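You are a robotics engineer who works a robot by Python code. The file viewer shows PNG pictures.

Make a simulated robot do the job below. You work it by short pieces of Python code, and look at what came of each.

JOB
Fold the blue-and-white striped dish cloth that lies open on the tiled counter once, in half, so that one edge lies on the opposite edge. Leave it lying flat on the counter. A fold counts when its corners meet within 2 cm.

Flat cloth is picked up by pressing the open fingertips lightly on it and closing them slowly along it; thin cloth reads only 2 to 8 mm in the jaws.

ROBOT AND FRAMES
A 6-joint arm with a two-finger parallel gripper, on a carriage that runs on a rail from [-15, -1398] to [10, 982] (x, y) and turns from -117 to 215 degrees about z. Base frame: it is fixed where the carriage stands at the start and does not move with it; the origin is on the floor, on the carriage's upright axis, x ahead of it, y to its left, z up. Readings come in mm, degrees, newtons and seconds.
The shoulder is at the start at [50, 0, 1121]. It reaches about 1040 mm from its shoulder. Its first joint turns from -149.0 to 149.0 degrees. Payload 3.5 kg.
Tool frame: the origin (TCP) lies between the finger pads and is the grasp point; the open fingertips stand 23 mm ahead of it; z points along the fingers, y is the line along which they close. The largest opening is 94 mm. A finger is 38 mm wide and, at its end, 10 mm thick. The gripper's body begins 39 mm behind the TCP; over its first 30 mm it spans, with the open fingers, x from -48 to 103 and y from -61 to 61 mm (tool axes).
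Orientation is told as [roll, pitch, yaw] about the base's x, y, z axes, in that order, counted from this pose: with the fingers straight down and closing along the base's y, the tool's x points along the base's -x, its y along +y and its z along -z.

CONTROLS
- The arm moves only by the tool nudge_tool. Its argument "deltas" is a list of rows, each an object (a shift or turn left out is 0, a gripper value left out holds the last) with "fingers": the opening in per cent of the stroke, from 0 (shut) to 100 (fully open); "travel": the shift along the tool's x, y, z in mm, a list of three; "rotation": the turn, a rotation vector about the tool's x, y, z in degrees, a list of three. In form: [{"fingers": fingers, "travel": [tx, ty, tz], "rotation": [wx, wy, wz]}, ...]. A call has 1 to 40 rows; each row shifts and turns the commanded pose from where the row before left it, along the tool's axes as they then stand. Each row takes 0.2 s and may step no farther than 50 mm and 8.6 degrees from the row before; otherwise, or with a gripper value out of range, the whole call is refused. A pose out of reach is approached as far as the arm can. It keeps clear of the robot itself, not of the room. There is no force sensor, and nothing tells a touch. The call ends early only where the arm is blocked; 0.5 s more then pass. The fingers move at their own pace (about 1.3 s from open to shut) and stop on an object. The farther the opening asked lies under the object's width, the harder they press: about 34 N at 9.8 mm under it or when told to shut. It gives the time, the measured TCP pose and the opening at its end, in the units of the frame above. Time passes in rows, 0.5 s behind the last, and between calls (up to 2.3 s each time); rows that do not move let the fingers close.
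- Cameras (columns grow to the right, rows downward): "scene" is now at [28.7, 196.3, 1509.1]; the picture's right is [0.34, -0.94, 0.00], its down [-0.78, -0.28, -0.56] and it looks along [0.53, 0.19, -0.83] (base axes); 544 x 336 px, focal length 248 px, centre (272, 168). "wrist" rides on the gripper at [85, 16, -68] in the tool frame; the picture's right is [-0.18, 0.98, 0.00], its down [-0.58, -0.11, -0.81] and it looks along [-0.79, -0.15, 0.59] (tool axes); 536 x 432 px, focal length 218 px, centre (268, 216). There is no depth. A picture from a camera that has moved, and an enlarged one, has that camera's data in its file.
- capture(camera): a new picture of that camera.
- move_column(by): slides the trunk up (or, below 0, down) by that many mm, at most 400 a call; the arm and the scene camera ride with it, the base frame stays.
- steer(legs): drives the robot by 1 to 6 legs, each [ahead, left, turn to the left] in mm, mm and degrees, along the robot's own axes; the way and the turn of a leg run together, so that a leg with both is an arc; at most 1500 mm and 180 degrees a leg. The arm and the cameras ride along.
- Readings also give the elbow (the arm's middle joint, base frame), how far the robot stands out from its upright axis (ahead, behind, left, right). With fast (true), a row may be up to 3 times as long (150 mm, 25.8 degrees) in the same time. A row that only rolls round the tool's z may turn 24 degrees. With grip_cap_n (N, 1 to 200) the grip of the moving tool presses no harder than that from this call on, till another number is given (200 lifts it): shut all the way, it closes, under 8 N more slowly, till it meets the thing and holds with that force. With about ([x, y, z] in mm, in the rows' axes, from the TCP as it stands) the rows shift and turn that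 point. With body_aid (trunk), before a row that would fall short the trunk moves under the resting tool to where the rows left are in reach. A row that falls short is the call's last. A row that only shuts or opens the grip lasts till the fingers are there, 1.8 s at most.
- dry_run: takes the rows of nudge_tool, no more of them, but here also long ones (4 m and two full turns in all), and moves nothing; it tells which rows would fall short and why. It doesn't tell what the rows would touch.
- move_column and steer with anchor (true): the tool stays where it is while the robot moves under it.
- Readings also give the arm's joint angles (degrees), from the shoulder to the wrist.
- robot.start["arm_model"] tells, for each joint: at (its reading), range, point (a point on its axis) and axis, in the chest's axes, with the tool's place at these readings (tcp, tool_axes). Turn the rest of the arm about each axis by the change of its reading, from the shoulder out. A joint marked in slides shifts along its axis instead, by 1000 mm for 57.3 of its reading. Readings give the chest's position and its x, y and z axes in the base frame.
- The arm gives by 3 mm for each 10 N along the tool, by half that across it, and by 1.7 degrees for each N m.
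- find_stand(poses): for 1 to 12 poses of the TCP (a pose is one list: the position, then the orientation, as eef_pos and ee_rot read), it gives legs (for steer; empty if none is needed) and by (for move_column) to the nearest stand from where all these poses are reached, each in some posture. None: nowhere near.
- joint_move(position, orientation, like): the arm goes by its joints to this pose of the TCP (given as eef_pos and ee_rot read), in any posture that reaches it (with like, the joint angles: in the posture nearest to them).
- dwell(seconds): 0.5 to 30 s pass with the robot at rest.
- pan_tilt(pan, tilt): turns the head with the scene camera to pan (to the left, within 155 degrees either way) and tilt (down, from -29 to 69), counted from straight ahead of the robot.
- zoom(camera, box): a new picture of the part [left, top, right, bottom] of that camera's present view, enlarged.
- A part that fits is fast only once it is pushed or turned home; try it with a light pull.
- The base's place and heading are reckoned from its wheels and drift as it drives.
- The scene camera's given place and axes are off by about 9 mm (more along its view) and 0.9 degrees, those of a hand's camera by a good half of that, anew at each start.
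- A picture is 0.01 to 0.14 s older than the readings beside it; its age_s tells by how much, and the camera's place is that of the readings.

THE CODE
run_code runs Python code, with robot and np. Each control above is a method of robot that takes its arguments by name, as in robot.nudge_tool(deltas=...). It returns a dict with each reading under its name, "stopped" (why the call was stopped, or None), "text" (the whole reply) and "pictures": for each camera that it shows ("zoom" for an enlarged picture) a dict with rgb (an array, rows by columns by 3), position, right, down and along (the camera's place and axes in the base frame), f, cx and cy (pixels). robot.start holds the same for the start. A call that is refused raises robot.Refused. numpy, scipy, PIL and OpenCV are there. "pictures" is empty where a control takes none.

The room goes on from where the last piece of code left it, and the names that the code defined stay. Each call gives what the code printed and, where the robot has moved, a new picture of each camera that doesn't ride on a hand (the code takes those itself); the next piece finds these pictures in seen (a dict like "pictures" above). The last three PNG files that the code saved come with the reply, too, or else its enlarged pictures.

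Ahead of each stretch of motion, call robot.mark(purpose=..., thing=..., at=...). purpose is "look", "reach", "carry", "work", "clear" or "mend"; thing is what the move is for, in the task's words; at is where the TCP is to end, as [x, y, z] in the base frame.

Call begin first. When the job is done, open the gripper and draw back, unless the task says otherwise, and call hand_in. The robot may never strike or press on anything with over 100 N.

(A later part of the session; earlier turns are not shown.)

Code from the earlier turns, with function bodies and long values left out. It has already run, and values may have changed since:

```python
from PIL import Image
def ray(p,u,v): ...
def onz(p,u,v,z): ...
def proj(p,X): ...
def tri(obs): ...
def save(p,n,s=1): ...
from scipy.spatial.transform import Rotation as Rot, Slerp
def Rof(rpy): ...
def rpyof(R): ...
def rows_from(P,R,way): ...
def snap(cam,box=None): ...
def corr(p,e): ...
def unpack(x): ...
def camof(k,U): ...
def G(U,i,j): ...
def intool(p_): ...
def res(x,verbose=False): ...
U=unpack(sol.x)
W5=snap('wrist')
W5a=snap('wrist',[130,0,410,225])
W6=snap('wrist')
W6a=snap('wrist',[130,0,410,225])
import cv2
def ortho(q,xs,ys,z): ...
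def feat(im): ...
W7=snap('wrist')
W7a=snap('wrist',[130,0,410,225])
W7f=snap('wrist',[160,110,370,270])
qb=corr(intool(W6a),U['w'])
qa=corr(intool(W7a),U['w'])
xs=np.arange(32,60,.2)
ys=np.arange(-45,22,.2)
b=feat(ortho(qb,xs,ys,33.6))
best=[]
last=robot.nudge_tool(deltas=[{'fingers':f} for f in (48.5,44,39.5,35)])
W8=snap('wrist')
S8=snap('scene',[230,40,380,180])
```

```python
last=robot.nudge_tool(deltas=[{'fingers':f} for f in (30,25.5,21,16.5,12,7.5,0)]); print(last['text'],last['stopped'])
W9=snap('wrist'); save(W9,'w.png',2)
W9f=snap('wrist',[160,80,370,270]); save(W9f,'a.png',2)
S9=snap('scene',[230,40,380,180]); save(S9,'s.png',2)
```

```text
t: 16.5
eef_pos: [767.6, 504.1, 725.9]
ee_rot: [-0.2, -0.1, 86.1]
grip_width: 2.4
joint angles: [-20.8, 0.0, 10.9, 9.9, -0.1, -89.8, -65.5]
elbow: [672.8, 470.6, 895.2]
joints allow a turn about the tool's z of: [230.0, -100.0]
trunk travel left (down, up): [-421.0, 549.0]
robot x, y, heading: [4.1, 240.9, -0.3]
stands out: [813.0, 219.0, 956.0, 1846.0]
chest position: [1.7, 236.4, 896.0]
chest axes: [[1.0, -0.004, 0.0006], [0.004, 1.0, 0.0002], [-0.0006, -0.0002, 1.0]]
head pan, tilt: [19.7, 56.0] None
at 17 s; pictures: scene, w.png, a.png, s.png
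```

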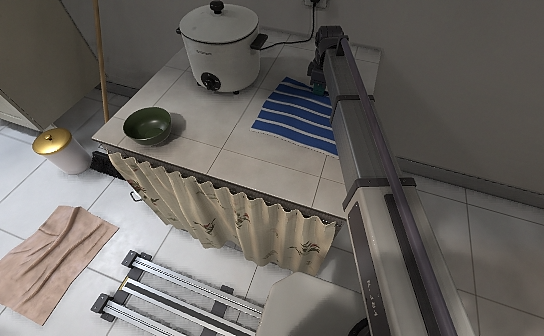

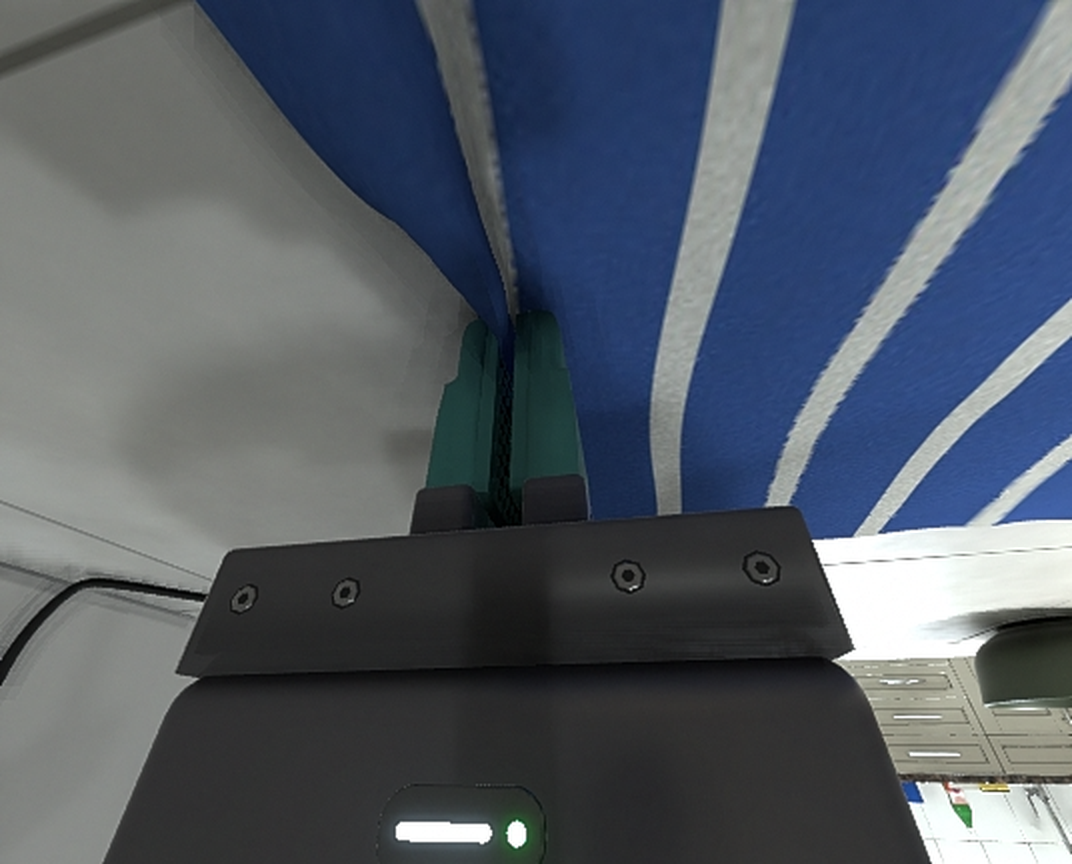

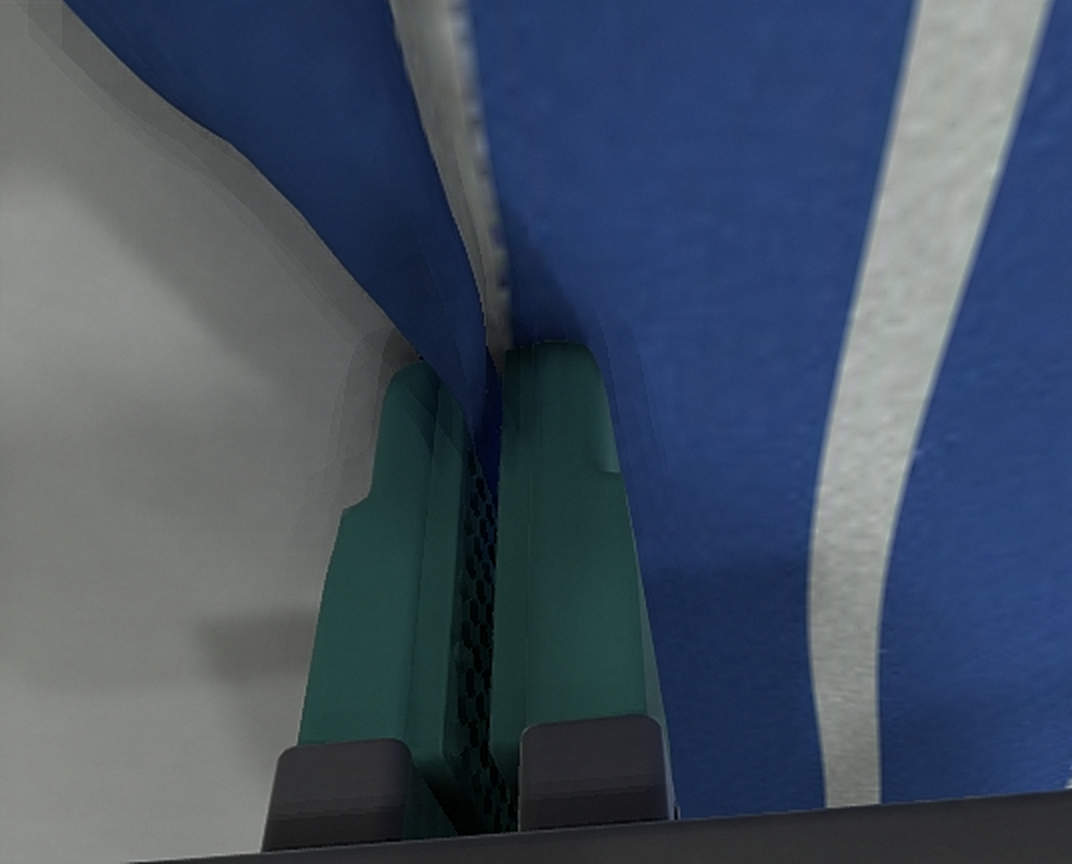

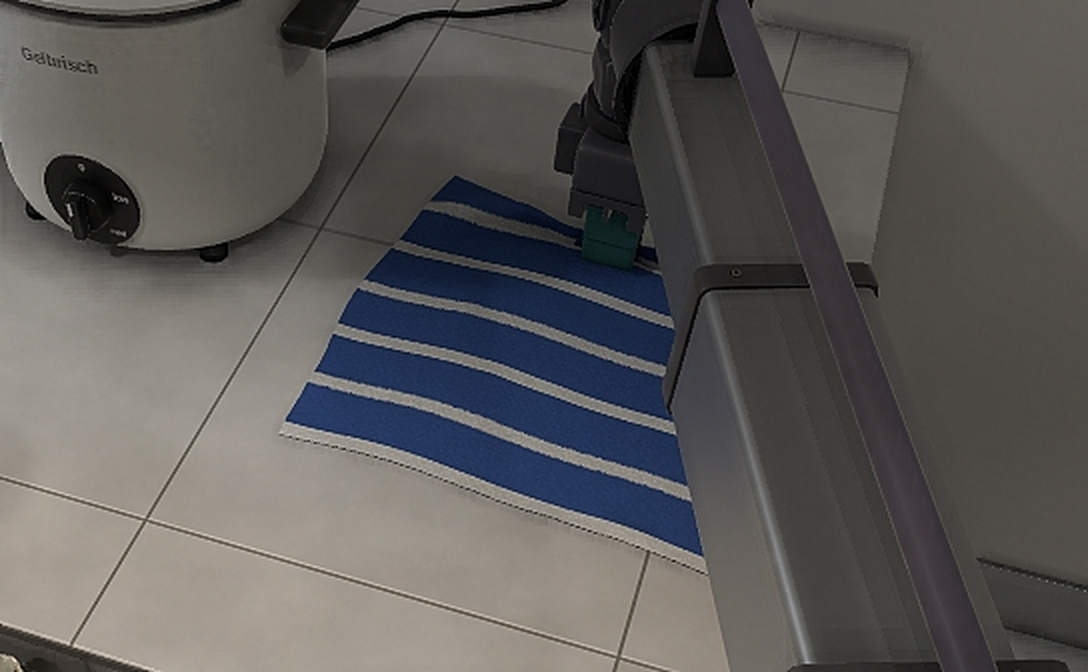

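```python
YAW=86.1
def Rtilt(th,yaw=None):
    # th>0: fingers point away from the robot (wrist on the near side)
    return Rof([th,0,YAW if yaw is None else yaw])
print(Rtilt(30)[:,2])
robot.mark(purpose='work', thing='fold the striped dish cloth', at=[672,511,815])
last=robot.move_column(by=10); print(last['text'])
Wl=snap('wrist'); save(Wl,'w0.png',2)
ud=np.array([-np.sin(np.radians(YAW)),np.cos(np.radians(YAW)),0])   # far -> near
tip0=np.array([767.3,504.3,0]); WZ=last['eef_pos'][2]+172
def pose(d,th,lat=0.,yaw=None):
    R=Rtilt(th,yaw);tip=tip0+ud*d+np.array([ud[1],-ud[0],0])*lat;tip[2]=WZ+195*R[2,2]
    return tip-23*R[:,2],R
way=[]
for th in (4,10,16,22,28,34,39,44,48,51):
    h=195*(1-np.cos(np.radians(th)))
    way.append(pose(h+10*min(1,th/16),th)+(None,))
P0,Ra=pose(0,0)
rows=rows_from(P0,Ra,way)
d=robot.dry_run(deltas=rows)['text'];print(d)
if d.startswith('every') and Rtilt(30)[0,2]>0 and last['grip_width']>1:
    last=robot.nudge_tool(deltas=rows); print(last['text'],last['stopped'],way[-1][0])
Wa=snap('wrist'); save(Wa,'w.png',2)
Sa=snap('scene',[220,40,380,190]); save(Sa,'s.png',2)
```

```text
[-0.49884214  0.03400765 -0.8660254 ]
t: 17.2
eef_pos: [767.1, 505.4, 733.6]
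ee_rot: [-0.1, 0.0, 86.0]
grip_width: 2.4
joint angles: [-20.8, 0.0, 10.9, 9.9, -0.1, -89.9, -65.6]
elbow: [672.1, 470.2, 905.7]
trunk travel left (down, up): [-431.0, 539.0]
robot x, y, heading: [4.1, 240.9, -0.3]
stands out: [813.0, 219.0, 956.0, 1846.0]
chest position: [2.6, 236.7, 906.9]
chest axes: [[1.0, -0.004, 0.0], [0.004, 1.0, 0.0], [0.0, 0.0, 1.0]]
head pan, tilt: [19.7, 56.0]
would fall short: row 6, 7, 8, 9, 10 (row 6: joint 5 at its end (1 is at the shoulder); short by 13.0 mm and 6.0 degrees; no clear posture reaches the last pose from here; with body_aid the robot looks for a place from which the rows are in reach)
at 17 s; pictures: scene, w0.png, w.png, s.png
```

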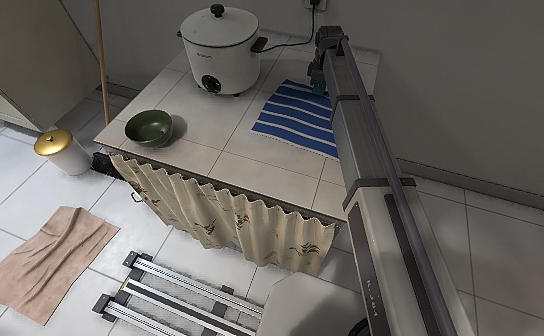

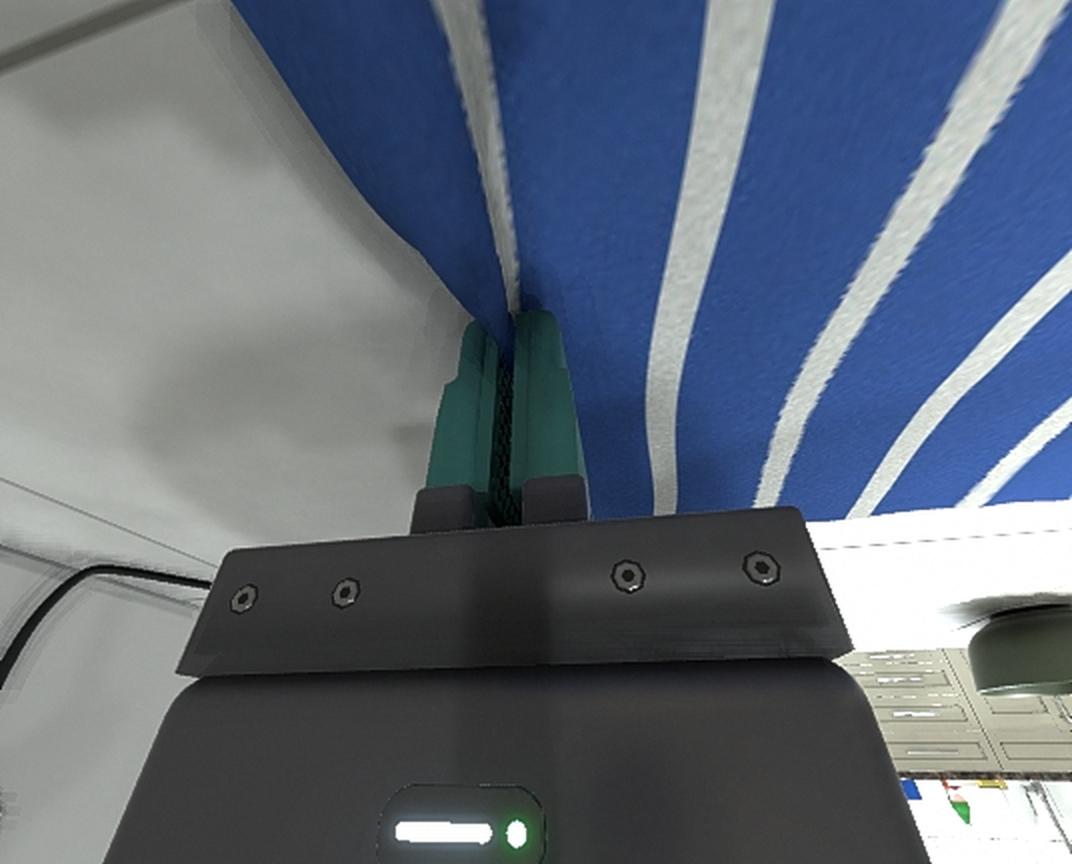

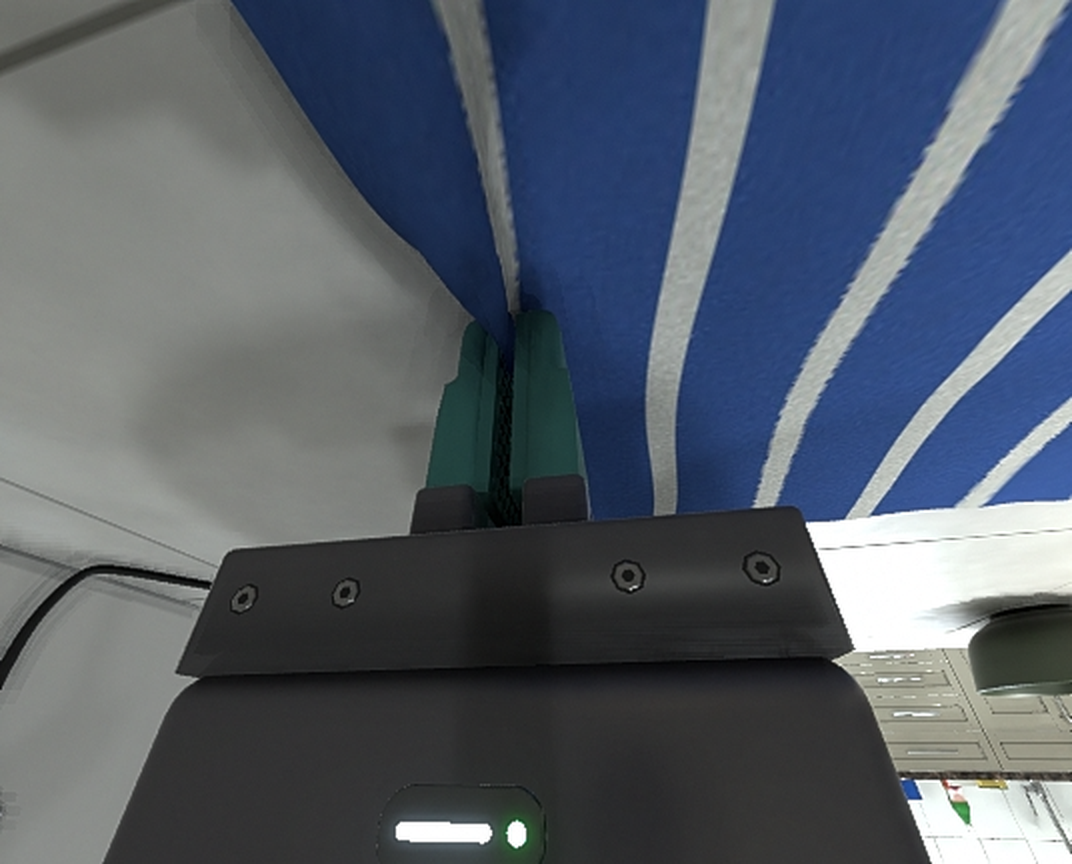

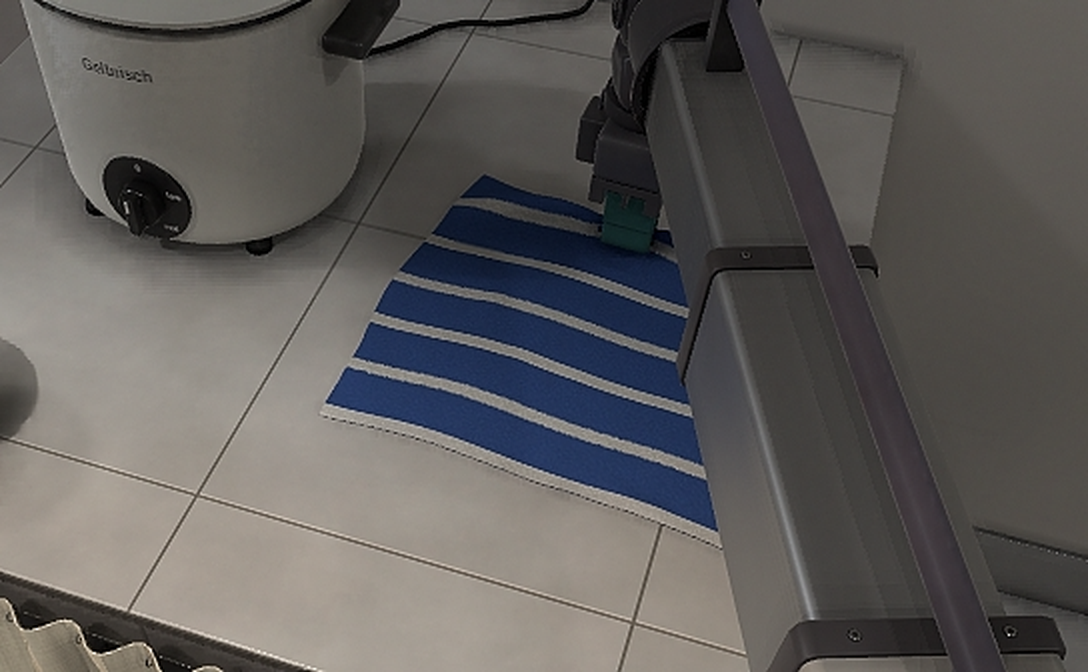

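```python
def Rtilt(th,yaw=None):
    return Rof([-th,0,YAW if yaw is None else yaw])
WZ=905.9
way=[]
for th in (4,10,16,22,28,34,39,44,48,51):
    h=195*(1-np.cos(np.radians(th)))
    way.append(pose(h+8*min(1,th/16),th)+(None,))
P0,Ra=pose(0,0)
rows=rows_from(P0,Ra,way)
d=robot.dry_run(deltas=rows)['text'];print(d,Rtilt(30)[:,2])
if d.startswith('every') and Rtilt(30)[0,2]>0:
    robot.mark(purpose='work', thing='fold the striped dish cloth', at=[float(v) for v in way[-1][0].round(0)])
    last=robot.nudge_tool(deltas=rows); print(last['text'],last['stopped'],way[-1][0])
Wa=snap('wrist'); save(Wa,'w.png',2)
Sa=snap('scene',[220,40,380,190]); save(Sa,'s.png',2)
```

```text
every row is in reach [ 0.49884214 -0.03400765 -0.8660254 ]
t: 19.9
eef_pos: [667.0, 512.1, 796.9]
ee_rot: [-51.1, 0.0, 86.1]
grip_width: 2.4
joint angles: [-30.9, 0.0, 5.1, 4.1, -35.1, -50.1, -42.3]
elbow: [450.8, 471.0, 906.2]
joints allow a turn about the tool's z of: [210.0, -130.0]
trunk travel left (down, up): [-431.0, 539.0]
robot x, y, heading: [4.1, 240.9, -0.3]
stands out: [690.0, 219.0, 956.0, 1846.0]
chest position: [2.4, 237.5, 905.5]
chest axes: [[1.0, -0.004, 0.0], [0.004, 1.0, 0.0], [0.0, 0.0, 1.0]]
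head pan, tilt: [19.7, 56.0] None [669.37042311 510.97616878 797.65689274]
at 20 s; pictures: scene, w.png, s.png
```

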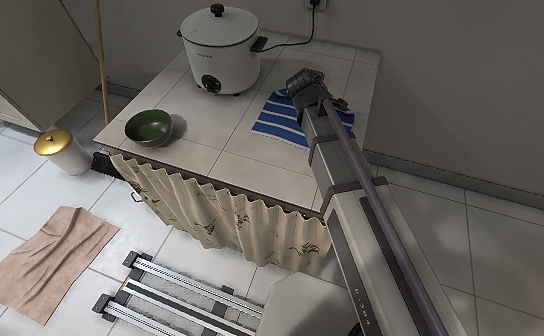

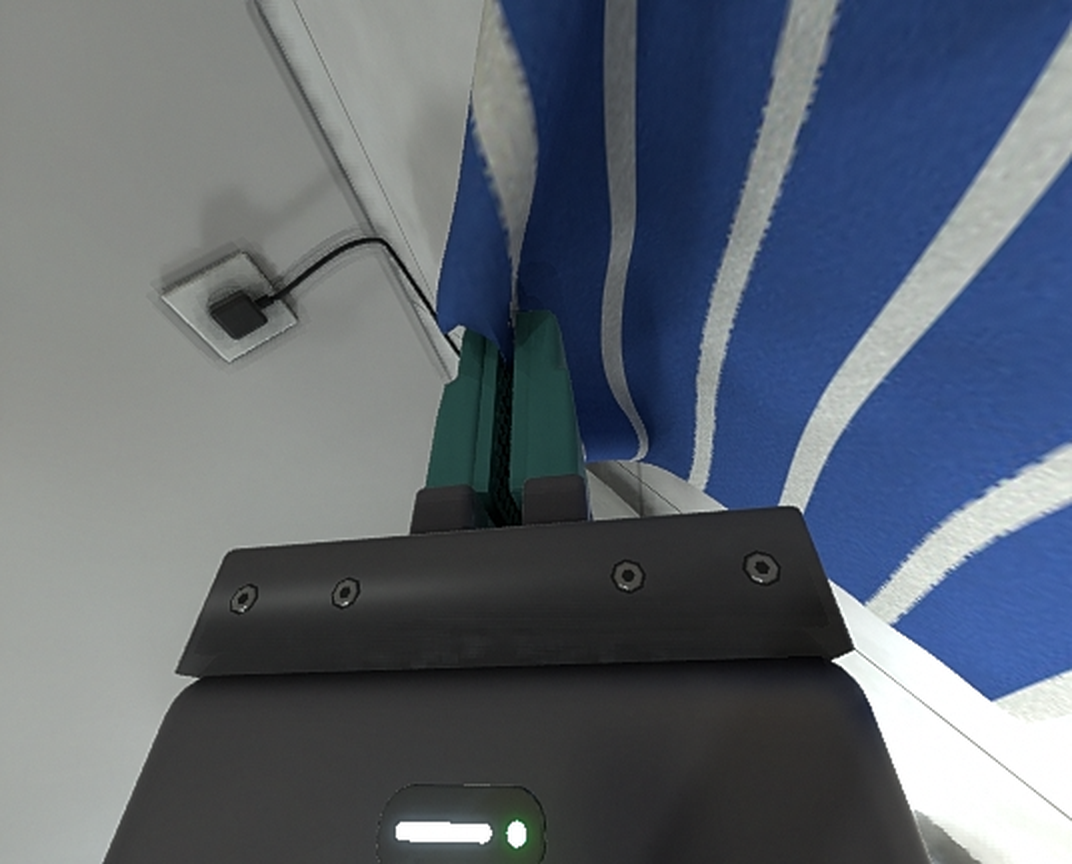

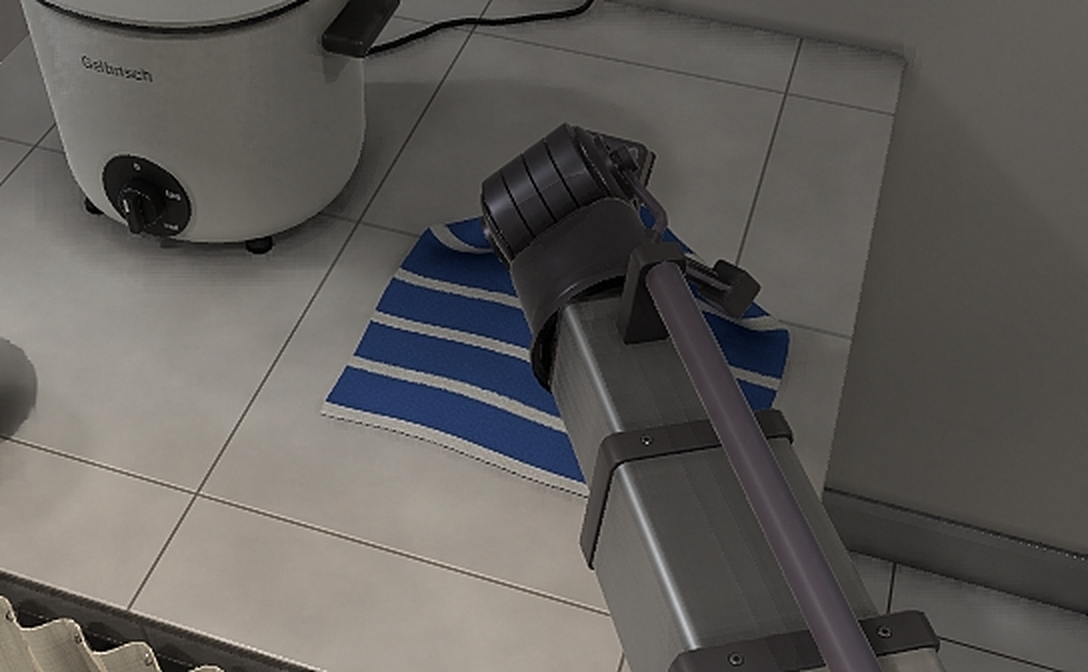

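```python
a=snap('scene',[262,72,312,112]); save(a,'a.png',2)
b=snap('scene',[305,80,365,130]); save(b,'b.png',2)
c=snap('wrist',[200,130,400,290]); save(c,'c.png',2)
def cs(q): return corr(q,U['s'])
def cw(q): return corr(q,U['w'])
print('NL',onz(cs(Sa),320/2,414/2,700),'left bend',onz(cs(Sa),430/2,228/2,705),'right bend',onz(cs(Sa),789/2,332/2,705))
```

```text
NL [522.69340198 669.56948743 700.        ] left bend [733.57402094 658.77339087 705.        ] right bend [709.36182424 368.71248757 705.        ]
at 20 s; pictures: a.png, b.png, c.png
```

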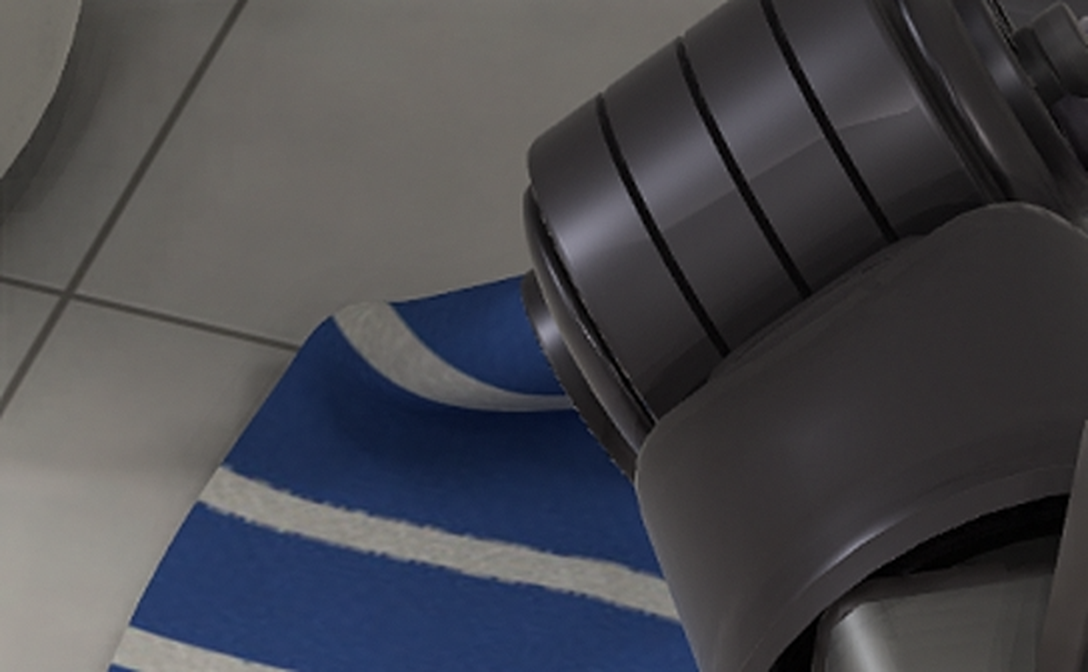

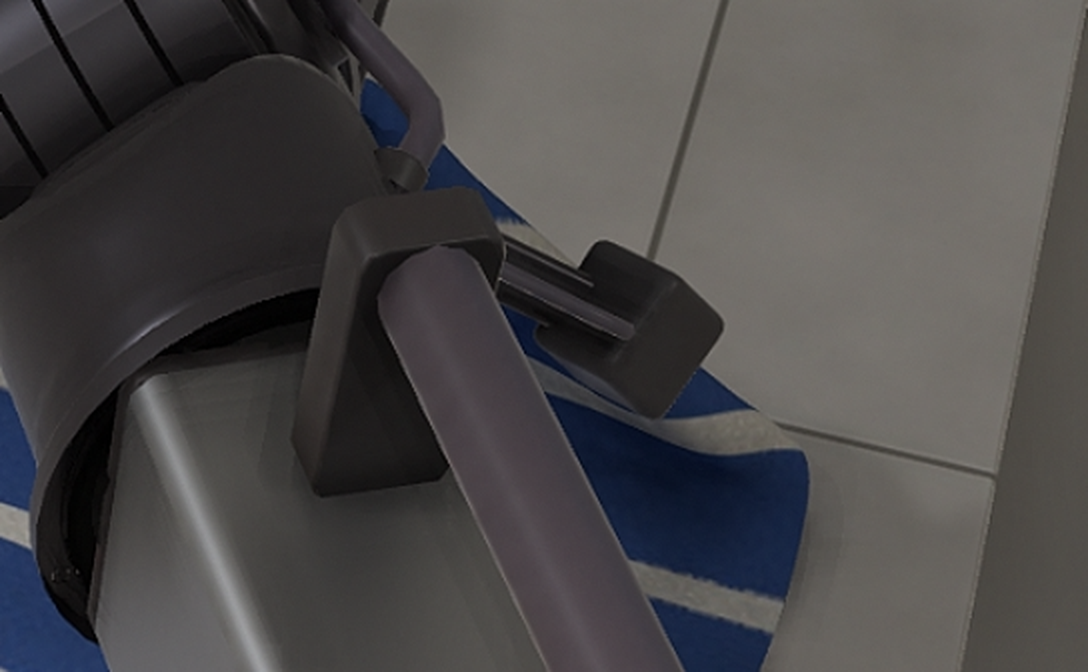

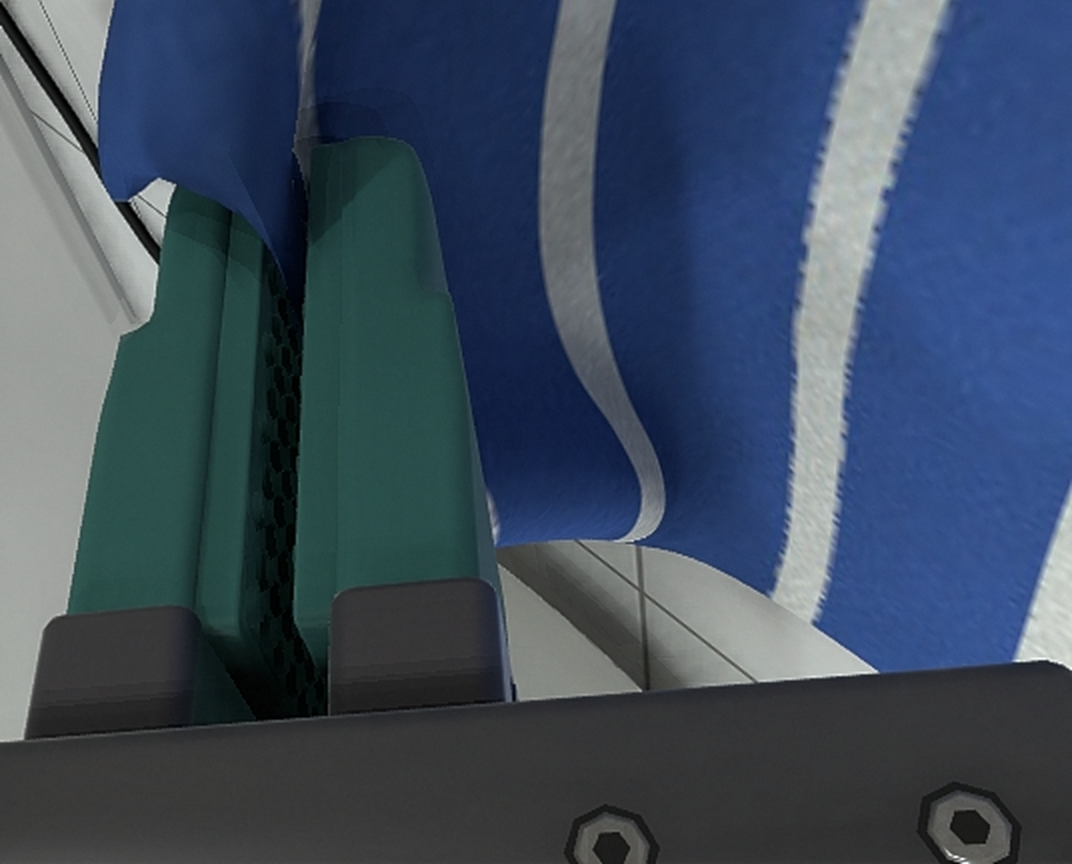

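```python
import time,shutil,os
print(os.cpu_count(), shutil.which('gcc'), shutil.which('cc'))
import importlib.util
print({m:bool(importlib.util.find_spec(m)) for m in ('numba','matplotlib')})
```

```text
2 None None
{'numba': False, 'matplotlib': False}
at 20 s; pictures: none, as the robot has not moved
```

```python
src='''
import numpy as np, scipy.sparse as sp
class Cloth:
    def __init__(s,N=13,L=302.,Lb=18.,diag=0,ke=1e6,mu=0.6,muc=0.5,th=3.,damp=4.):
        s.N,s.L,s.ke,s.mu,s.muc,s.th,s.damp=N,L,ke,mu,muc,th,damp
        h=s.h=L/(N-1);I,J=np.meshgrid(np.arange(N),np.arange(N),indexing='ij')
        s.uv=np.stack([I.ravel()*h,J.ravel()*h-L/2],1)   # s from far edge, t to the left
        T=[]
        for i in range(N-1):
            for j in range(N-1):
                a,b,c,d=i*N+j,(i+1)*N+j,(i+1)*N+j+1,i*N+j+1
                dg=diag if diag<2 else (i+j)%2
                T+=[(a,b,c),(a,c,d)] if dg==0 else [(a,b,d),(b,c,d)]
        s.T=T=np.array(T);n=s.n=N*N;E={}
        for t in T:
            for k in range(3): E.setdefault(tuple(sorted((t[k],t[(k+1)%3]))),[]).append(t[(k+2)%3])
        s.E=np.array(list(E));s.l0=np.linalg.norm(s.uv[s.E[:,0]]-s.uv[s.E[:,1]],axis=1)
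        m=len(s.E);s.D=sp.csr_matrix((np.r_[np.ones(m),-np.ones(m)],(np.r_[np.arange(m),np.arange(m)],np.r_[s.E[:,0],s.E[:,1]])),shape=(m,n));s.DT=s.D.T.tocsr()
        Q=np.zeros((n,n))
        def cot(a,b): return a@b/abs(a[0]*b[1]-a[1]*b[0])
        for (a,b),o in E.items():
            if len(o)<2: continue
            c,d=o;p=s.uv;e0=p[b]-p[a];e1=p[c]-p[a];e2=p[d]-p[a];e3=p[c]-p[b];e4=p[d]-p[b]
            c01,c02,c03,c04=cot(e0,e1),cot(e0,e2),cot(-e0,e3),cot(-e0,e4)
            K=np.array([c03+c04,c01+c02,-c01-c03,-c02-c04]);ix=[a,b,c,d]
            Q[np.ix_(ix,ix)]+=np.outer(K,K)/(h*h)
        s.Q=sp.csr_matrix(Q*Lb**3*9810/(h*h))
        s.m=np.ones(n);s.x=np.c_[-s.uv[:,0],s.uv[:,1],np.zeros(n)];s.v=np.zeros((n,3));s.k=0
        s.near=np.linalg.norm(s.uv[:,None]-s.uv[T].mean(1)[None],axis=2)<1.3*h
        s.side={};s.pv=np.zeros(0,int)
    def bary(s,pts):
        W=np.zeros((len(pts),s.n));A=s.uv[s.T]
        for r,p in enumerate(pts):
            M=np.stack([A[:,1]-A[:,0],A[:,2]-A[:,0]],2);l=np.linalg.solve(M,(np.array(p)-A[:,0])[...,None])[...,0]
            w=np.c_[1-l.sum(1),l];k=w.min(1).argmax();W[r,s.T[k]]=w[k]
        return W
    def broad(s):
        x=s.x;A=x[s.T];c=A.mean(1);nn=np.cross(A[:,1]-A[:,0],A[:,2]-A[:,0]);nn/=np.linalg.norm(nn,axis=1)[:,None]
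        d2=(x*x).sum(1)[:,None]+(c*c).sum(1)[None]-2*x@c.T;hh=x@nn.T-(c*nn).sum(1)[None]
        pv,pt=np.nonzero((d2<(0.85*s.h+4)**2)&(abs(hh)<s.th+7)&~s.near)
        A=A[pt];e1=A[:,1]-A[:,0];e2=A[:,2]-A[:,0];q=x[pv]-A[:,0]
        a,b,cc=(e1*e1).sum(1),(e1*e2).sum(1),(e2*e2).sum(1);q1,q2=(q*e1).sum(1),(q*e2).sum(1);dt=a*cc-b*b
        l1,l2=(cc*q1-b*q2)/dt,(a*q2-b*q1)/dt;w=np.c_[1-l1-l2,l1,l2];ok=w.min(1)>-0.05
        pv,pt,w=pv[ok],pt[ok],w[ok];sg=np.sign(hh[pv,pt]);new={}
        for i,(a_,h_) in enumerate(zip(pv,hh[pv,pt])):
            key=(a_,pt[i]);
            if key in s.side: sg[i]=s.side[key]
            new[key]=sg[i]
        s.side=new;s.pv=pv;m=len(pv)
        if m:
            s.C=sp.csr_matrix((np.r_[np.ones(m),-w.ravel()],(np.r_[np.arange(m),np.repeat(np.arange(m),3)],np.r_[pv,s.T[pt].ravel()])),shape=(m,s.n));s.CT=s.C.T.tocsr();s.cn=nn[pt]*sg[:,None]
    def step(s,dt,W=None,tg=None,kp=4e5,ext=None):
        x,v=s.x,s.v
        if s.k%10==0: s.broad()
        s.k+=1
        d=s.D@x;l=np.sqrt((d*d).sum(1));d/=l[:,None]
        f=-(s.DT@(d*(s.ke*(l-s.l0)+150*((s.D@v)*d).sum(1))[:,None]))-s.Q@(x+0.004*v)-s.damp*v
        f[:,2]-=9810
        if W is not None: f+=W.T@(kp*(tg-W@x))
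        if ext is not None: f+=ext(s)
        if len(s.pv):
            g=((s.C@x)*s.cn).sum(1);rv=s.C@v;vn=(rv*s.cn).sum(1);fn=np.where(g<s.th,np.maximum(0,1e5*(s.th-g)-150*vn),0)
            vt=rv-vn[:,None]*s.cn;sp_=np.sqrt((vt*vt).sum(1))+1e-9
            f+=s.CT@(s.cn*fn[:,None]-vt*np.minimum(s.muc*fn/sp_,400)[:,None])
        v+=dt*f
        dv=np.maximum(0,-(x[:,2]/dt+v[:,2]));v[:,2]+=dv
        sp_=np.sqrt(v[:,0]**2+v[:,1]**2)+1e-9;v[:,:2]*=np.maximum(0,1-s.mu*dv/sp_)[:,None]
        x+=dt*v
'''
open('mycloth.py','w').write(src)
import importlib,sys,copy
sys.path.insert(0,'.')
import mycloth; importlib.reload(mycloth)
# model frame: X away from the robot (0 at the far edge at first), Y left, Z up from the cloth
DT=4e-4
GP=[(s_,t_) for s_ in (5,28,52) for t_ in (-15,0,15)]
def grip_t(d,h,th,lat=0,yaw=0):
    t=np.radians(th);zt=np.array([np.sin(t),0,-np.cos(t)]);yt=np.array([-np.cos(t),0,-np.sin(t)])
    out=[]
    for s_,t_ in GP:
        up,yy={5:(0,-2),28:(22.5,0),52:(0,2)}[s_]
        out.append(-up*zt+yy*yt+np.array([0,t_,0]))
    return np.array(out)@Rot.from_euler('z',yaw,degrees=True).as_matrix().T+np.array([-29-d,lat,h])
def run_path(c,path,T):
    path=np.array(path,float);n=int(T/DT)
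    for k in range(n):
        if k%5==0:
            s=(k+1)/n*(len(path)-1);i=min(int(s),len(path)-2);p_=path[i]+(path[i+1]-path[i])*(s-i);tg=grip_t(*p_)
        c.step(DT,c.W,tg)
    c.p=path[-1]
def pinch(c):
    c.W=c.bary(GP);t0=c.W@c.x;t1=grip_t(0,0,0);n=int(1.0/DT)
    for k in range(n):
        s=(k+1)/n;tg=t0+(t1-t0)*s;tg[:,2]=t1[:,2]*np.sqrt(1-(1-s)**2);c.step(DT,c.W,tg)
def sofar(**kw):
    c=mycloth.Cloth(**kw);pinch(c)
    run_path(c,[(0,0,0),(0,10,0)],0.3)
    run_path(c,[(0,10,0)]+[(195*(1-np.cos(np.radians(t)))+8*min(1,t/16),10+195*(1-np.cos(np.radians(t))),t) for t in (4,10,16,22,28,34,39,44,48,51)],1.6)
    run_path(c,[c.p,c.p],0.5);return c
ex=-ud;ey=np.array([-ex[1],ex[0],0])
def toworld(X): return np.array([767.3,504.3,700.5])+np.outer(X[:,0]+29,ex)+np.outer(X[:,1],ey)+np.outer(X[:,2],[0,0,1])
from scipy.interpolate import RectBivariateSpline
def draw(c,q,bg=None,sc=1):
    N=c.N;g=np.linspace(0,c.L,N);ss=np.sort(np.r_[np.arange(0,302.1,302/24),[]]);tt=np.linspace(0,c.L,25)
    Xw=toworld(c.x).reshape(N,N,3);F=np.stack([RectBivariateSpline(g,g,Xw[...,k],kx=2,ky=2)(ss,tt) for k in range(3)],-1)
    im=(q['rgb'].copy() if bg is None else np.full_like(q['rgb'],bg));quads=[]
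    for i in range(len(ss)-1):
        for j in range(len(tt)-1):
            P=F[[i,i+1,i+1,i],[j,j,j+1,j+1]];D=P-q['position'];a=D@q['along']
            if a.min()<5: continue
            uv=np.c_[q['cx']+q['f']*(D@q['right'])/a,q['cy']+q['f']*(D@q['down'])/a]
            n=np.cross(P[2]-P[0],P[3]-P[1]);n/=np.linalg.norm(n);face=n@D[0]>0
            col=np.array([200,200,190] if i%4==3 else ([40,70,160] if face else [170,70,60]))*(0.55+0.45*abs(n[2]))
            quads.append((np.linalg.norm(D.mean(0)),uv,col))
    for _,uv,col in sorted(quads,key=lambda t:-t[0]): cv2.fillConvexPoly(im,(uv*16).astype(np.int32),[int(v) for v in col],cv2.LINE_8,4)
    return im
def vcam(pos,at,f=700,w=400,h=300):
    al=np.array(at,float)-pos;al/=np.linalg.norm(al);ri=np.cross(al,[0,0,1]);ri/=np.linalg.norm(ri)
    return dict(position=np.array(pos,float),along=al,right=ri,down=np.cross(al,ri),f=f,cx=w/2,cy=h/2,rgb=np.zeros((h,w,3),np.uint8))
VB=vcam([1150,150,1050],[670,510,730]);VT=vcam([600,515,1500],[660,510,700])
t0=time.time();CL={}
for Lb in (12,18,25): CL[Lb]=sofar(Lb=Lb)
print(time.time()-t0)
def rs(im,w=400,h=300): return cv2.resize(im,(w,h),interpolation=cv2.INTER_AREA)
rowsI=[np.hstack([rs(Wa['rgb']),rs(Sa['rgb'],486),np.zeros((300,400,3),np.uint8)])]
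for k,c in CL.items(): rowsI.append(np.hstack([rs(draw(c,cw(Wa),120)),rs(draw(c,cs(Sa)),486),draw(c,VB,120)]))
Image.fromarray(np.vstack(rowsI)).save('cmp.png')
```

```text
16.723182439804077
at 20 s; pictures: cmp.png
```

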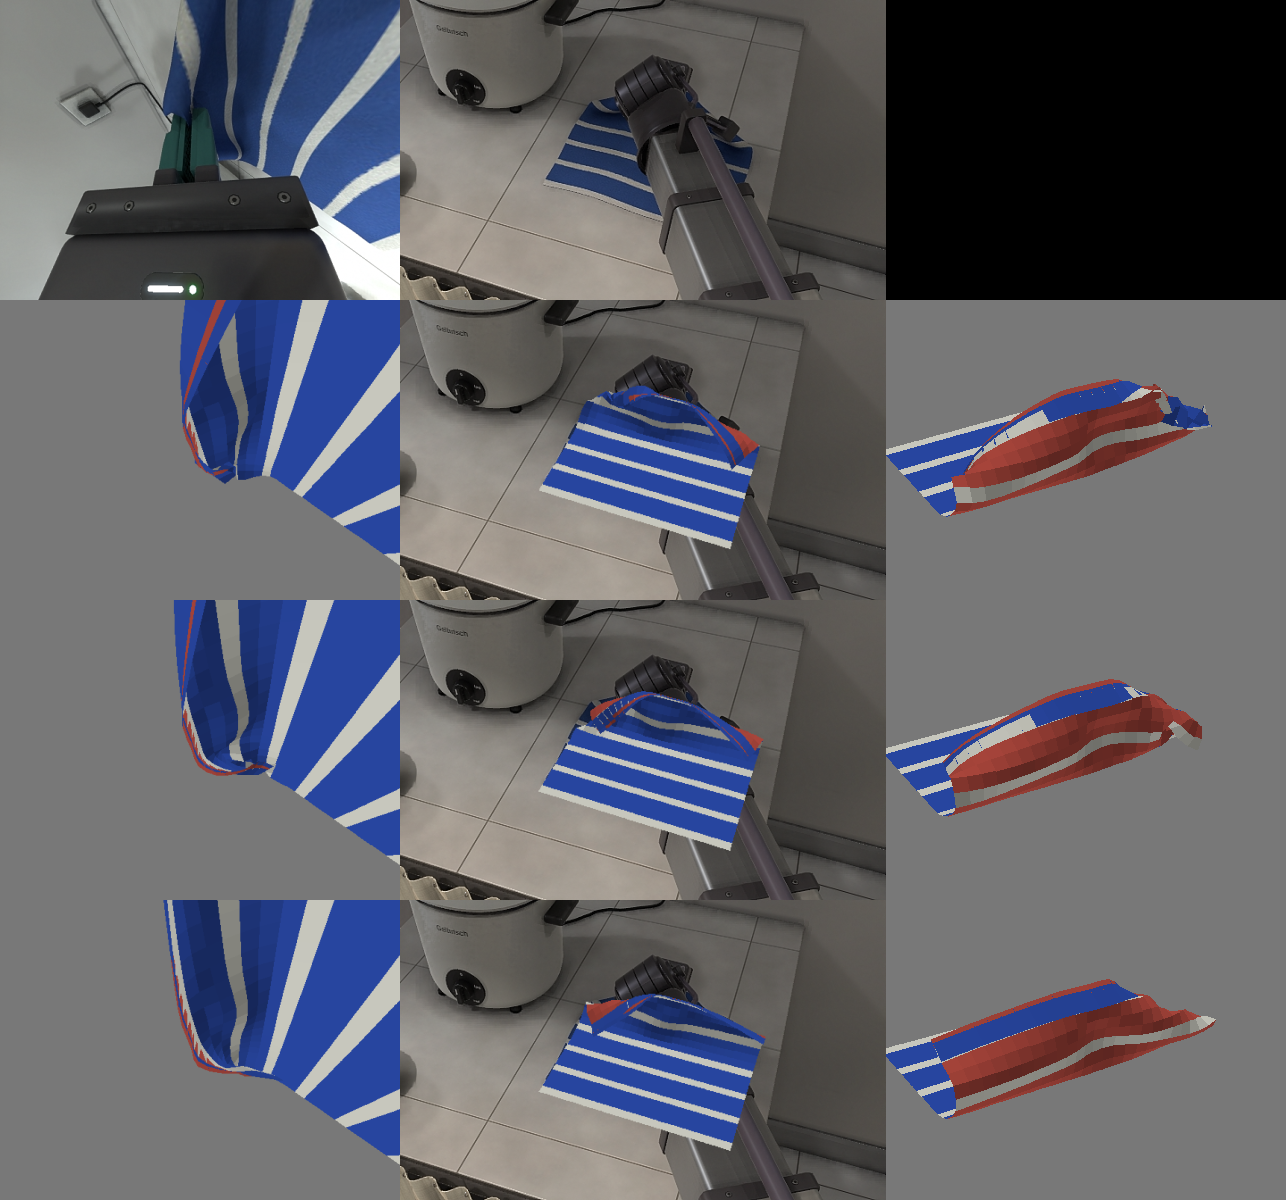

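```python
def make(ks=None,**kw):
    c=mycloth.Cloth(**kw)
    if ks is not None: c.ke=np.where(c.l0>1.2*c.h,ks,c.ke)
    return c
def sofar(**kw):
    c=make(**kw);pinch(c);c.xp=c.x.copy()
    run_path(c,[(0,0,0),(0,10,0)],0.3)
    run_path(c,[(0,10,0)]+[(195*(1-np.cos(np.radians(t)))+8*min(1,t/16),10+195*(1-np.cos(np.radians(t))),t) for t in (4,10,16,22,28,34,39,44,48,51)],1.6)
    run_path(c,[c.p,c.p],0.5);return c
def crop(im): return rs(im[60:280,130:430],400,300)
def cmpfig(CL,name):
    rowsI=[np.hstack([rs(W9['rgb']),crop(S9['rgb']),rs(Wa['rgb']),crop(Sa['rgb']),np.zeros((300,400,3),np.uint8)])]
    for k,c in CL.items():
        c2=copy.copy(c);c2.x=c.xp
        rowsI.append(np.hstack([rs(draw(c2,cw(W9),120)),crop(draw(c2,cs(S9),120)),rs(draw(c,cw(Wa),120)),crop(draw(c,cs(Sa),120)),draw(c,VB,120)]))
    Image.fromarray(np.vstack(rowsI)).save(name)
GP=[(s_,t_) for s_ in (5,28,52) for t_ in (0,)]
CL={i:sofar(**kw) for i,kw in enumerate([dict(Lb=12),dict(Lb=18),dict(Lb=12,ks=3e3),dict(Lb=18,ks=3e3)])}
cmpfig(CL,'cmp.png')
print('FL after pinch',onz(cs(S9),456/2,176/2,700))
for c in CL.values(): print(toworld(c.xp)[c.N-1].round(0))
```

```text
FL after pinch [821.93590595 640.49447662 700.        ]
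[821. 642. 700.]
[822. 643. 700.]
[806. 648. 700.]
[806. 648. 700.]
at 20 s; pictures: cmp.png
```

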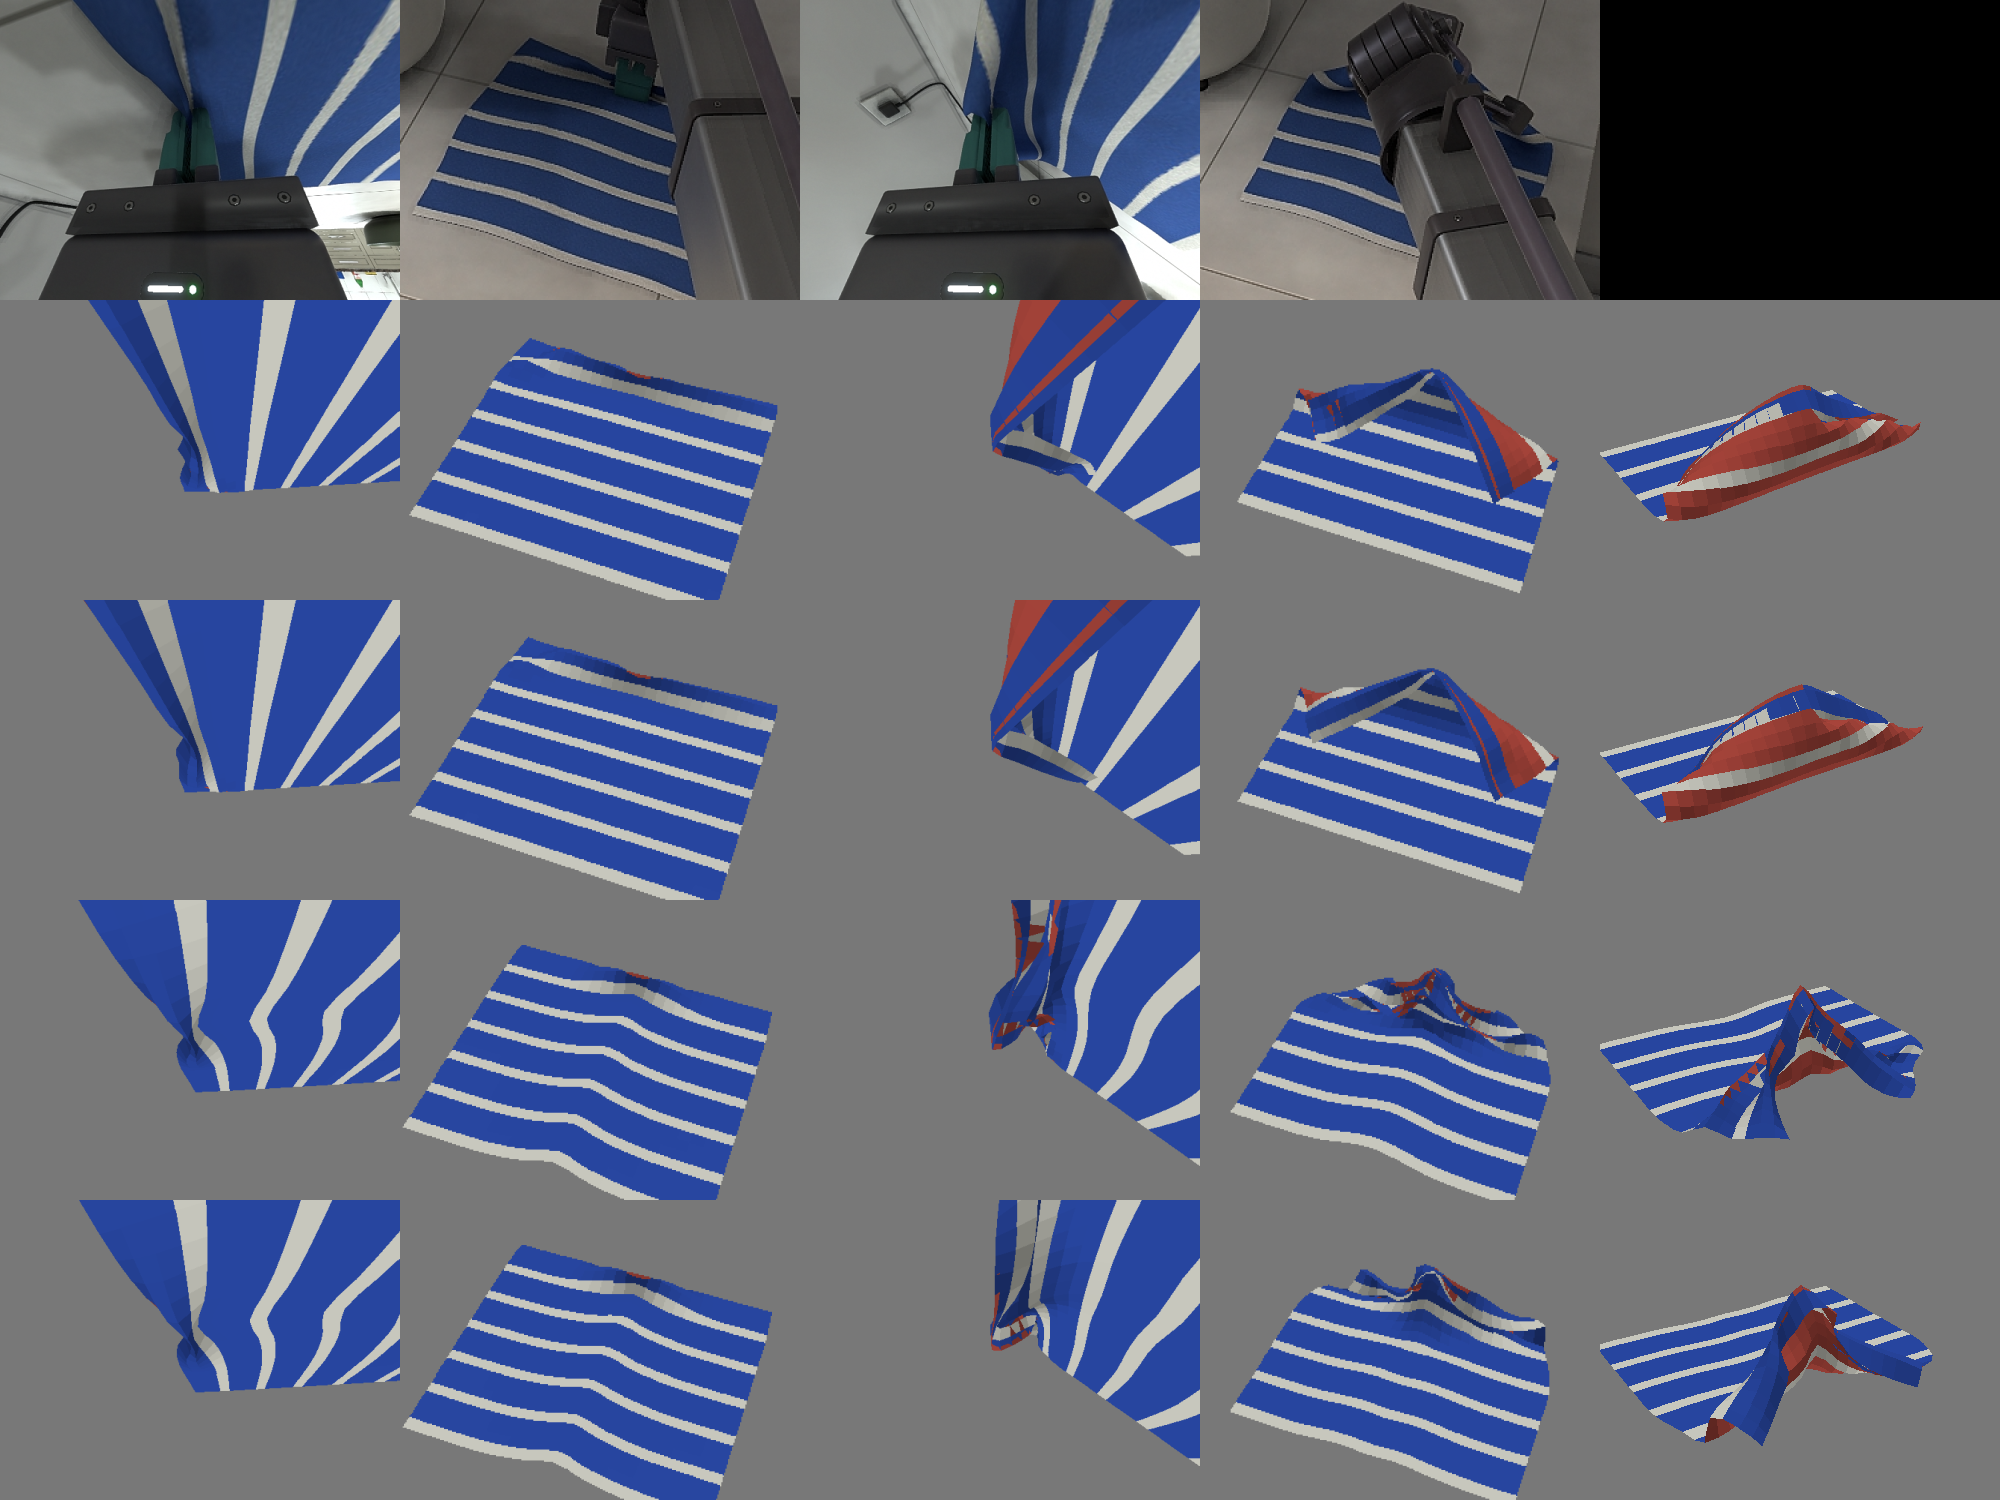

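```python
def cmpfig(CL,name):
    tiles=[np.hstack([rs(Wa['rgb']),crop(Sa['rgb']),np.zeros((300,400,3),np.uint8)])]
    for k,c in CL.items():
        im=np.ascontiguousarray(np.hstack([rs(draw(c,cw(Wa),120)),crop(draw(c,cs(Sa),120)),draw(c,VB,120)]))
        cv2.putText(im,str(k),(5,290),0,0.6,(255,255,0),2);tiles.append(im)
    if len(tiles)%2: tiles.append(np.zeros_like(tiles[0]))
    n=len(tiles)//2
    Image.fromarray(np.hstack([np.vstack(tiles[:n]),np.vstack(tiles[n:])])).resize((2000,int(n*250))).save(name)
t0=time.time()
CL={}
for kw in [dict(Lb=12,ks=3e4),dict(Lb=18,ks=3e4),dict(Lb=25,ks=3e4),dict(Lb=18,ks=1e5),dict(Lb=25,ks=1e4),dict(Lb=18,ke=1e5),dict(Lb=18,ke=3e4),dict(Lb=18,N=11),dict(Lb=18,N=17,diag=2)]:
    CL[str(kw)]=sofar(**kw)
cmpfig(CL,'cmp.png');print(time.time()-t0)
for k,c in CL.items(): print(k,toworld(c.xp)[c.N-1].round(0))
```

```text
41.076618909835815
{'Lb': 12, 'ks': 30000.0} [811. 648. 700.]
{'Lb': 18, 'ks': 30000.0} [811. 648. 700.]
{'Lb': 25, 'ks': 30000.0} [811. 648. 700.]
{'Lb': 18, 'ks': 100000.0} [819. 646. 700.]
{'Lb': 25, 'ks': 10000.0} [806. 648. 700.]
{'Lb': 18, 'ke': 100000.0} [812. 649. 700.]
{'Lb': 18, 'ke': 30000.0} [807. 653. 700.]
{'Lb': 18, 'N': 11} [820. 643. 700.]
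{'Lb': 18, 'N': 17, 'diag': 2} [819. 646. 700.]
at 20 s; pictures: cmp.png
```

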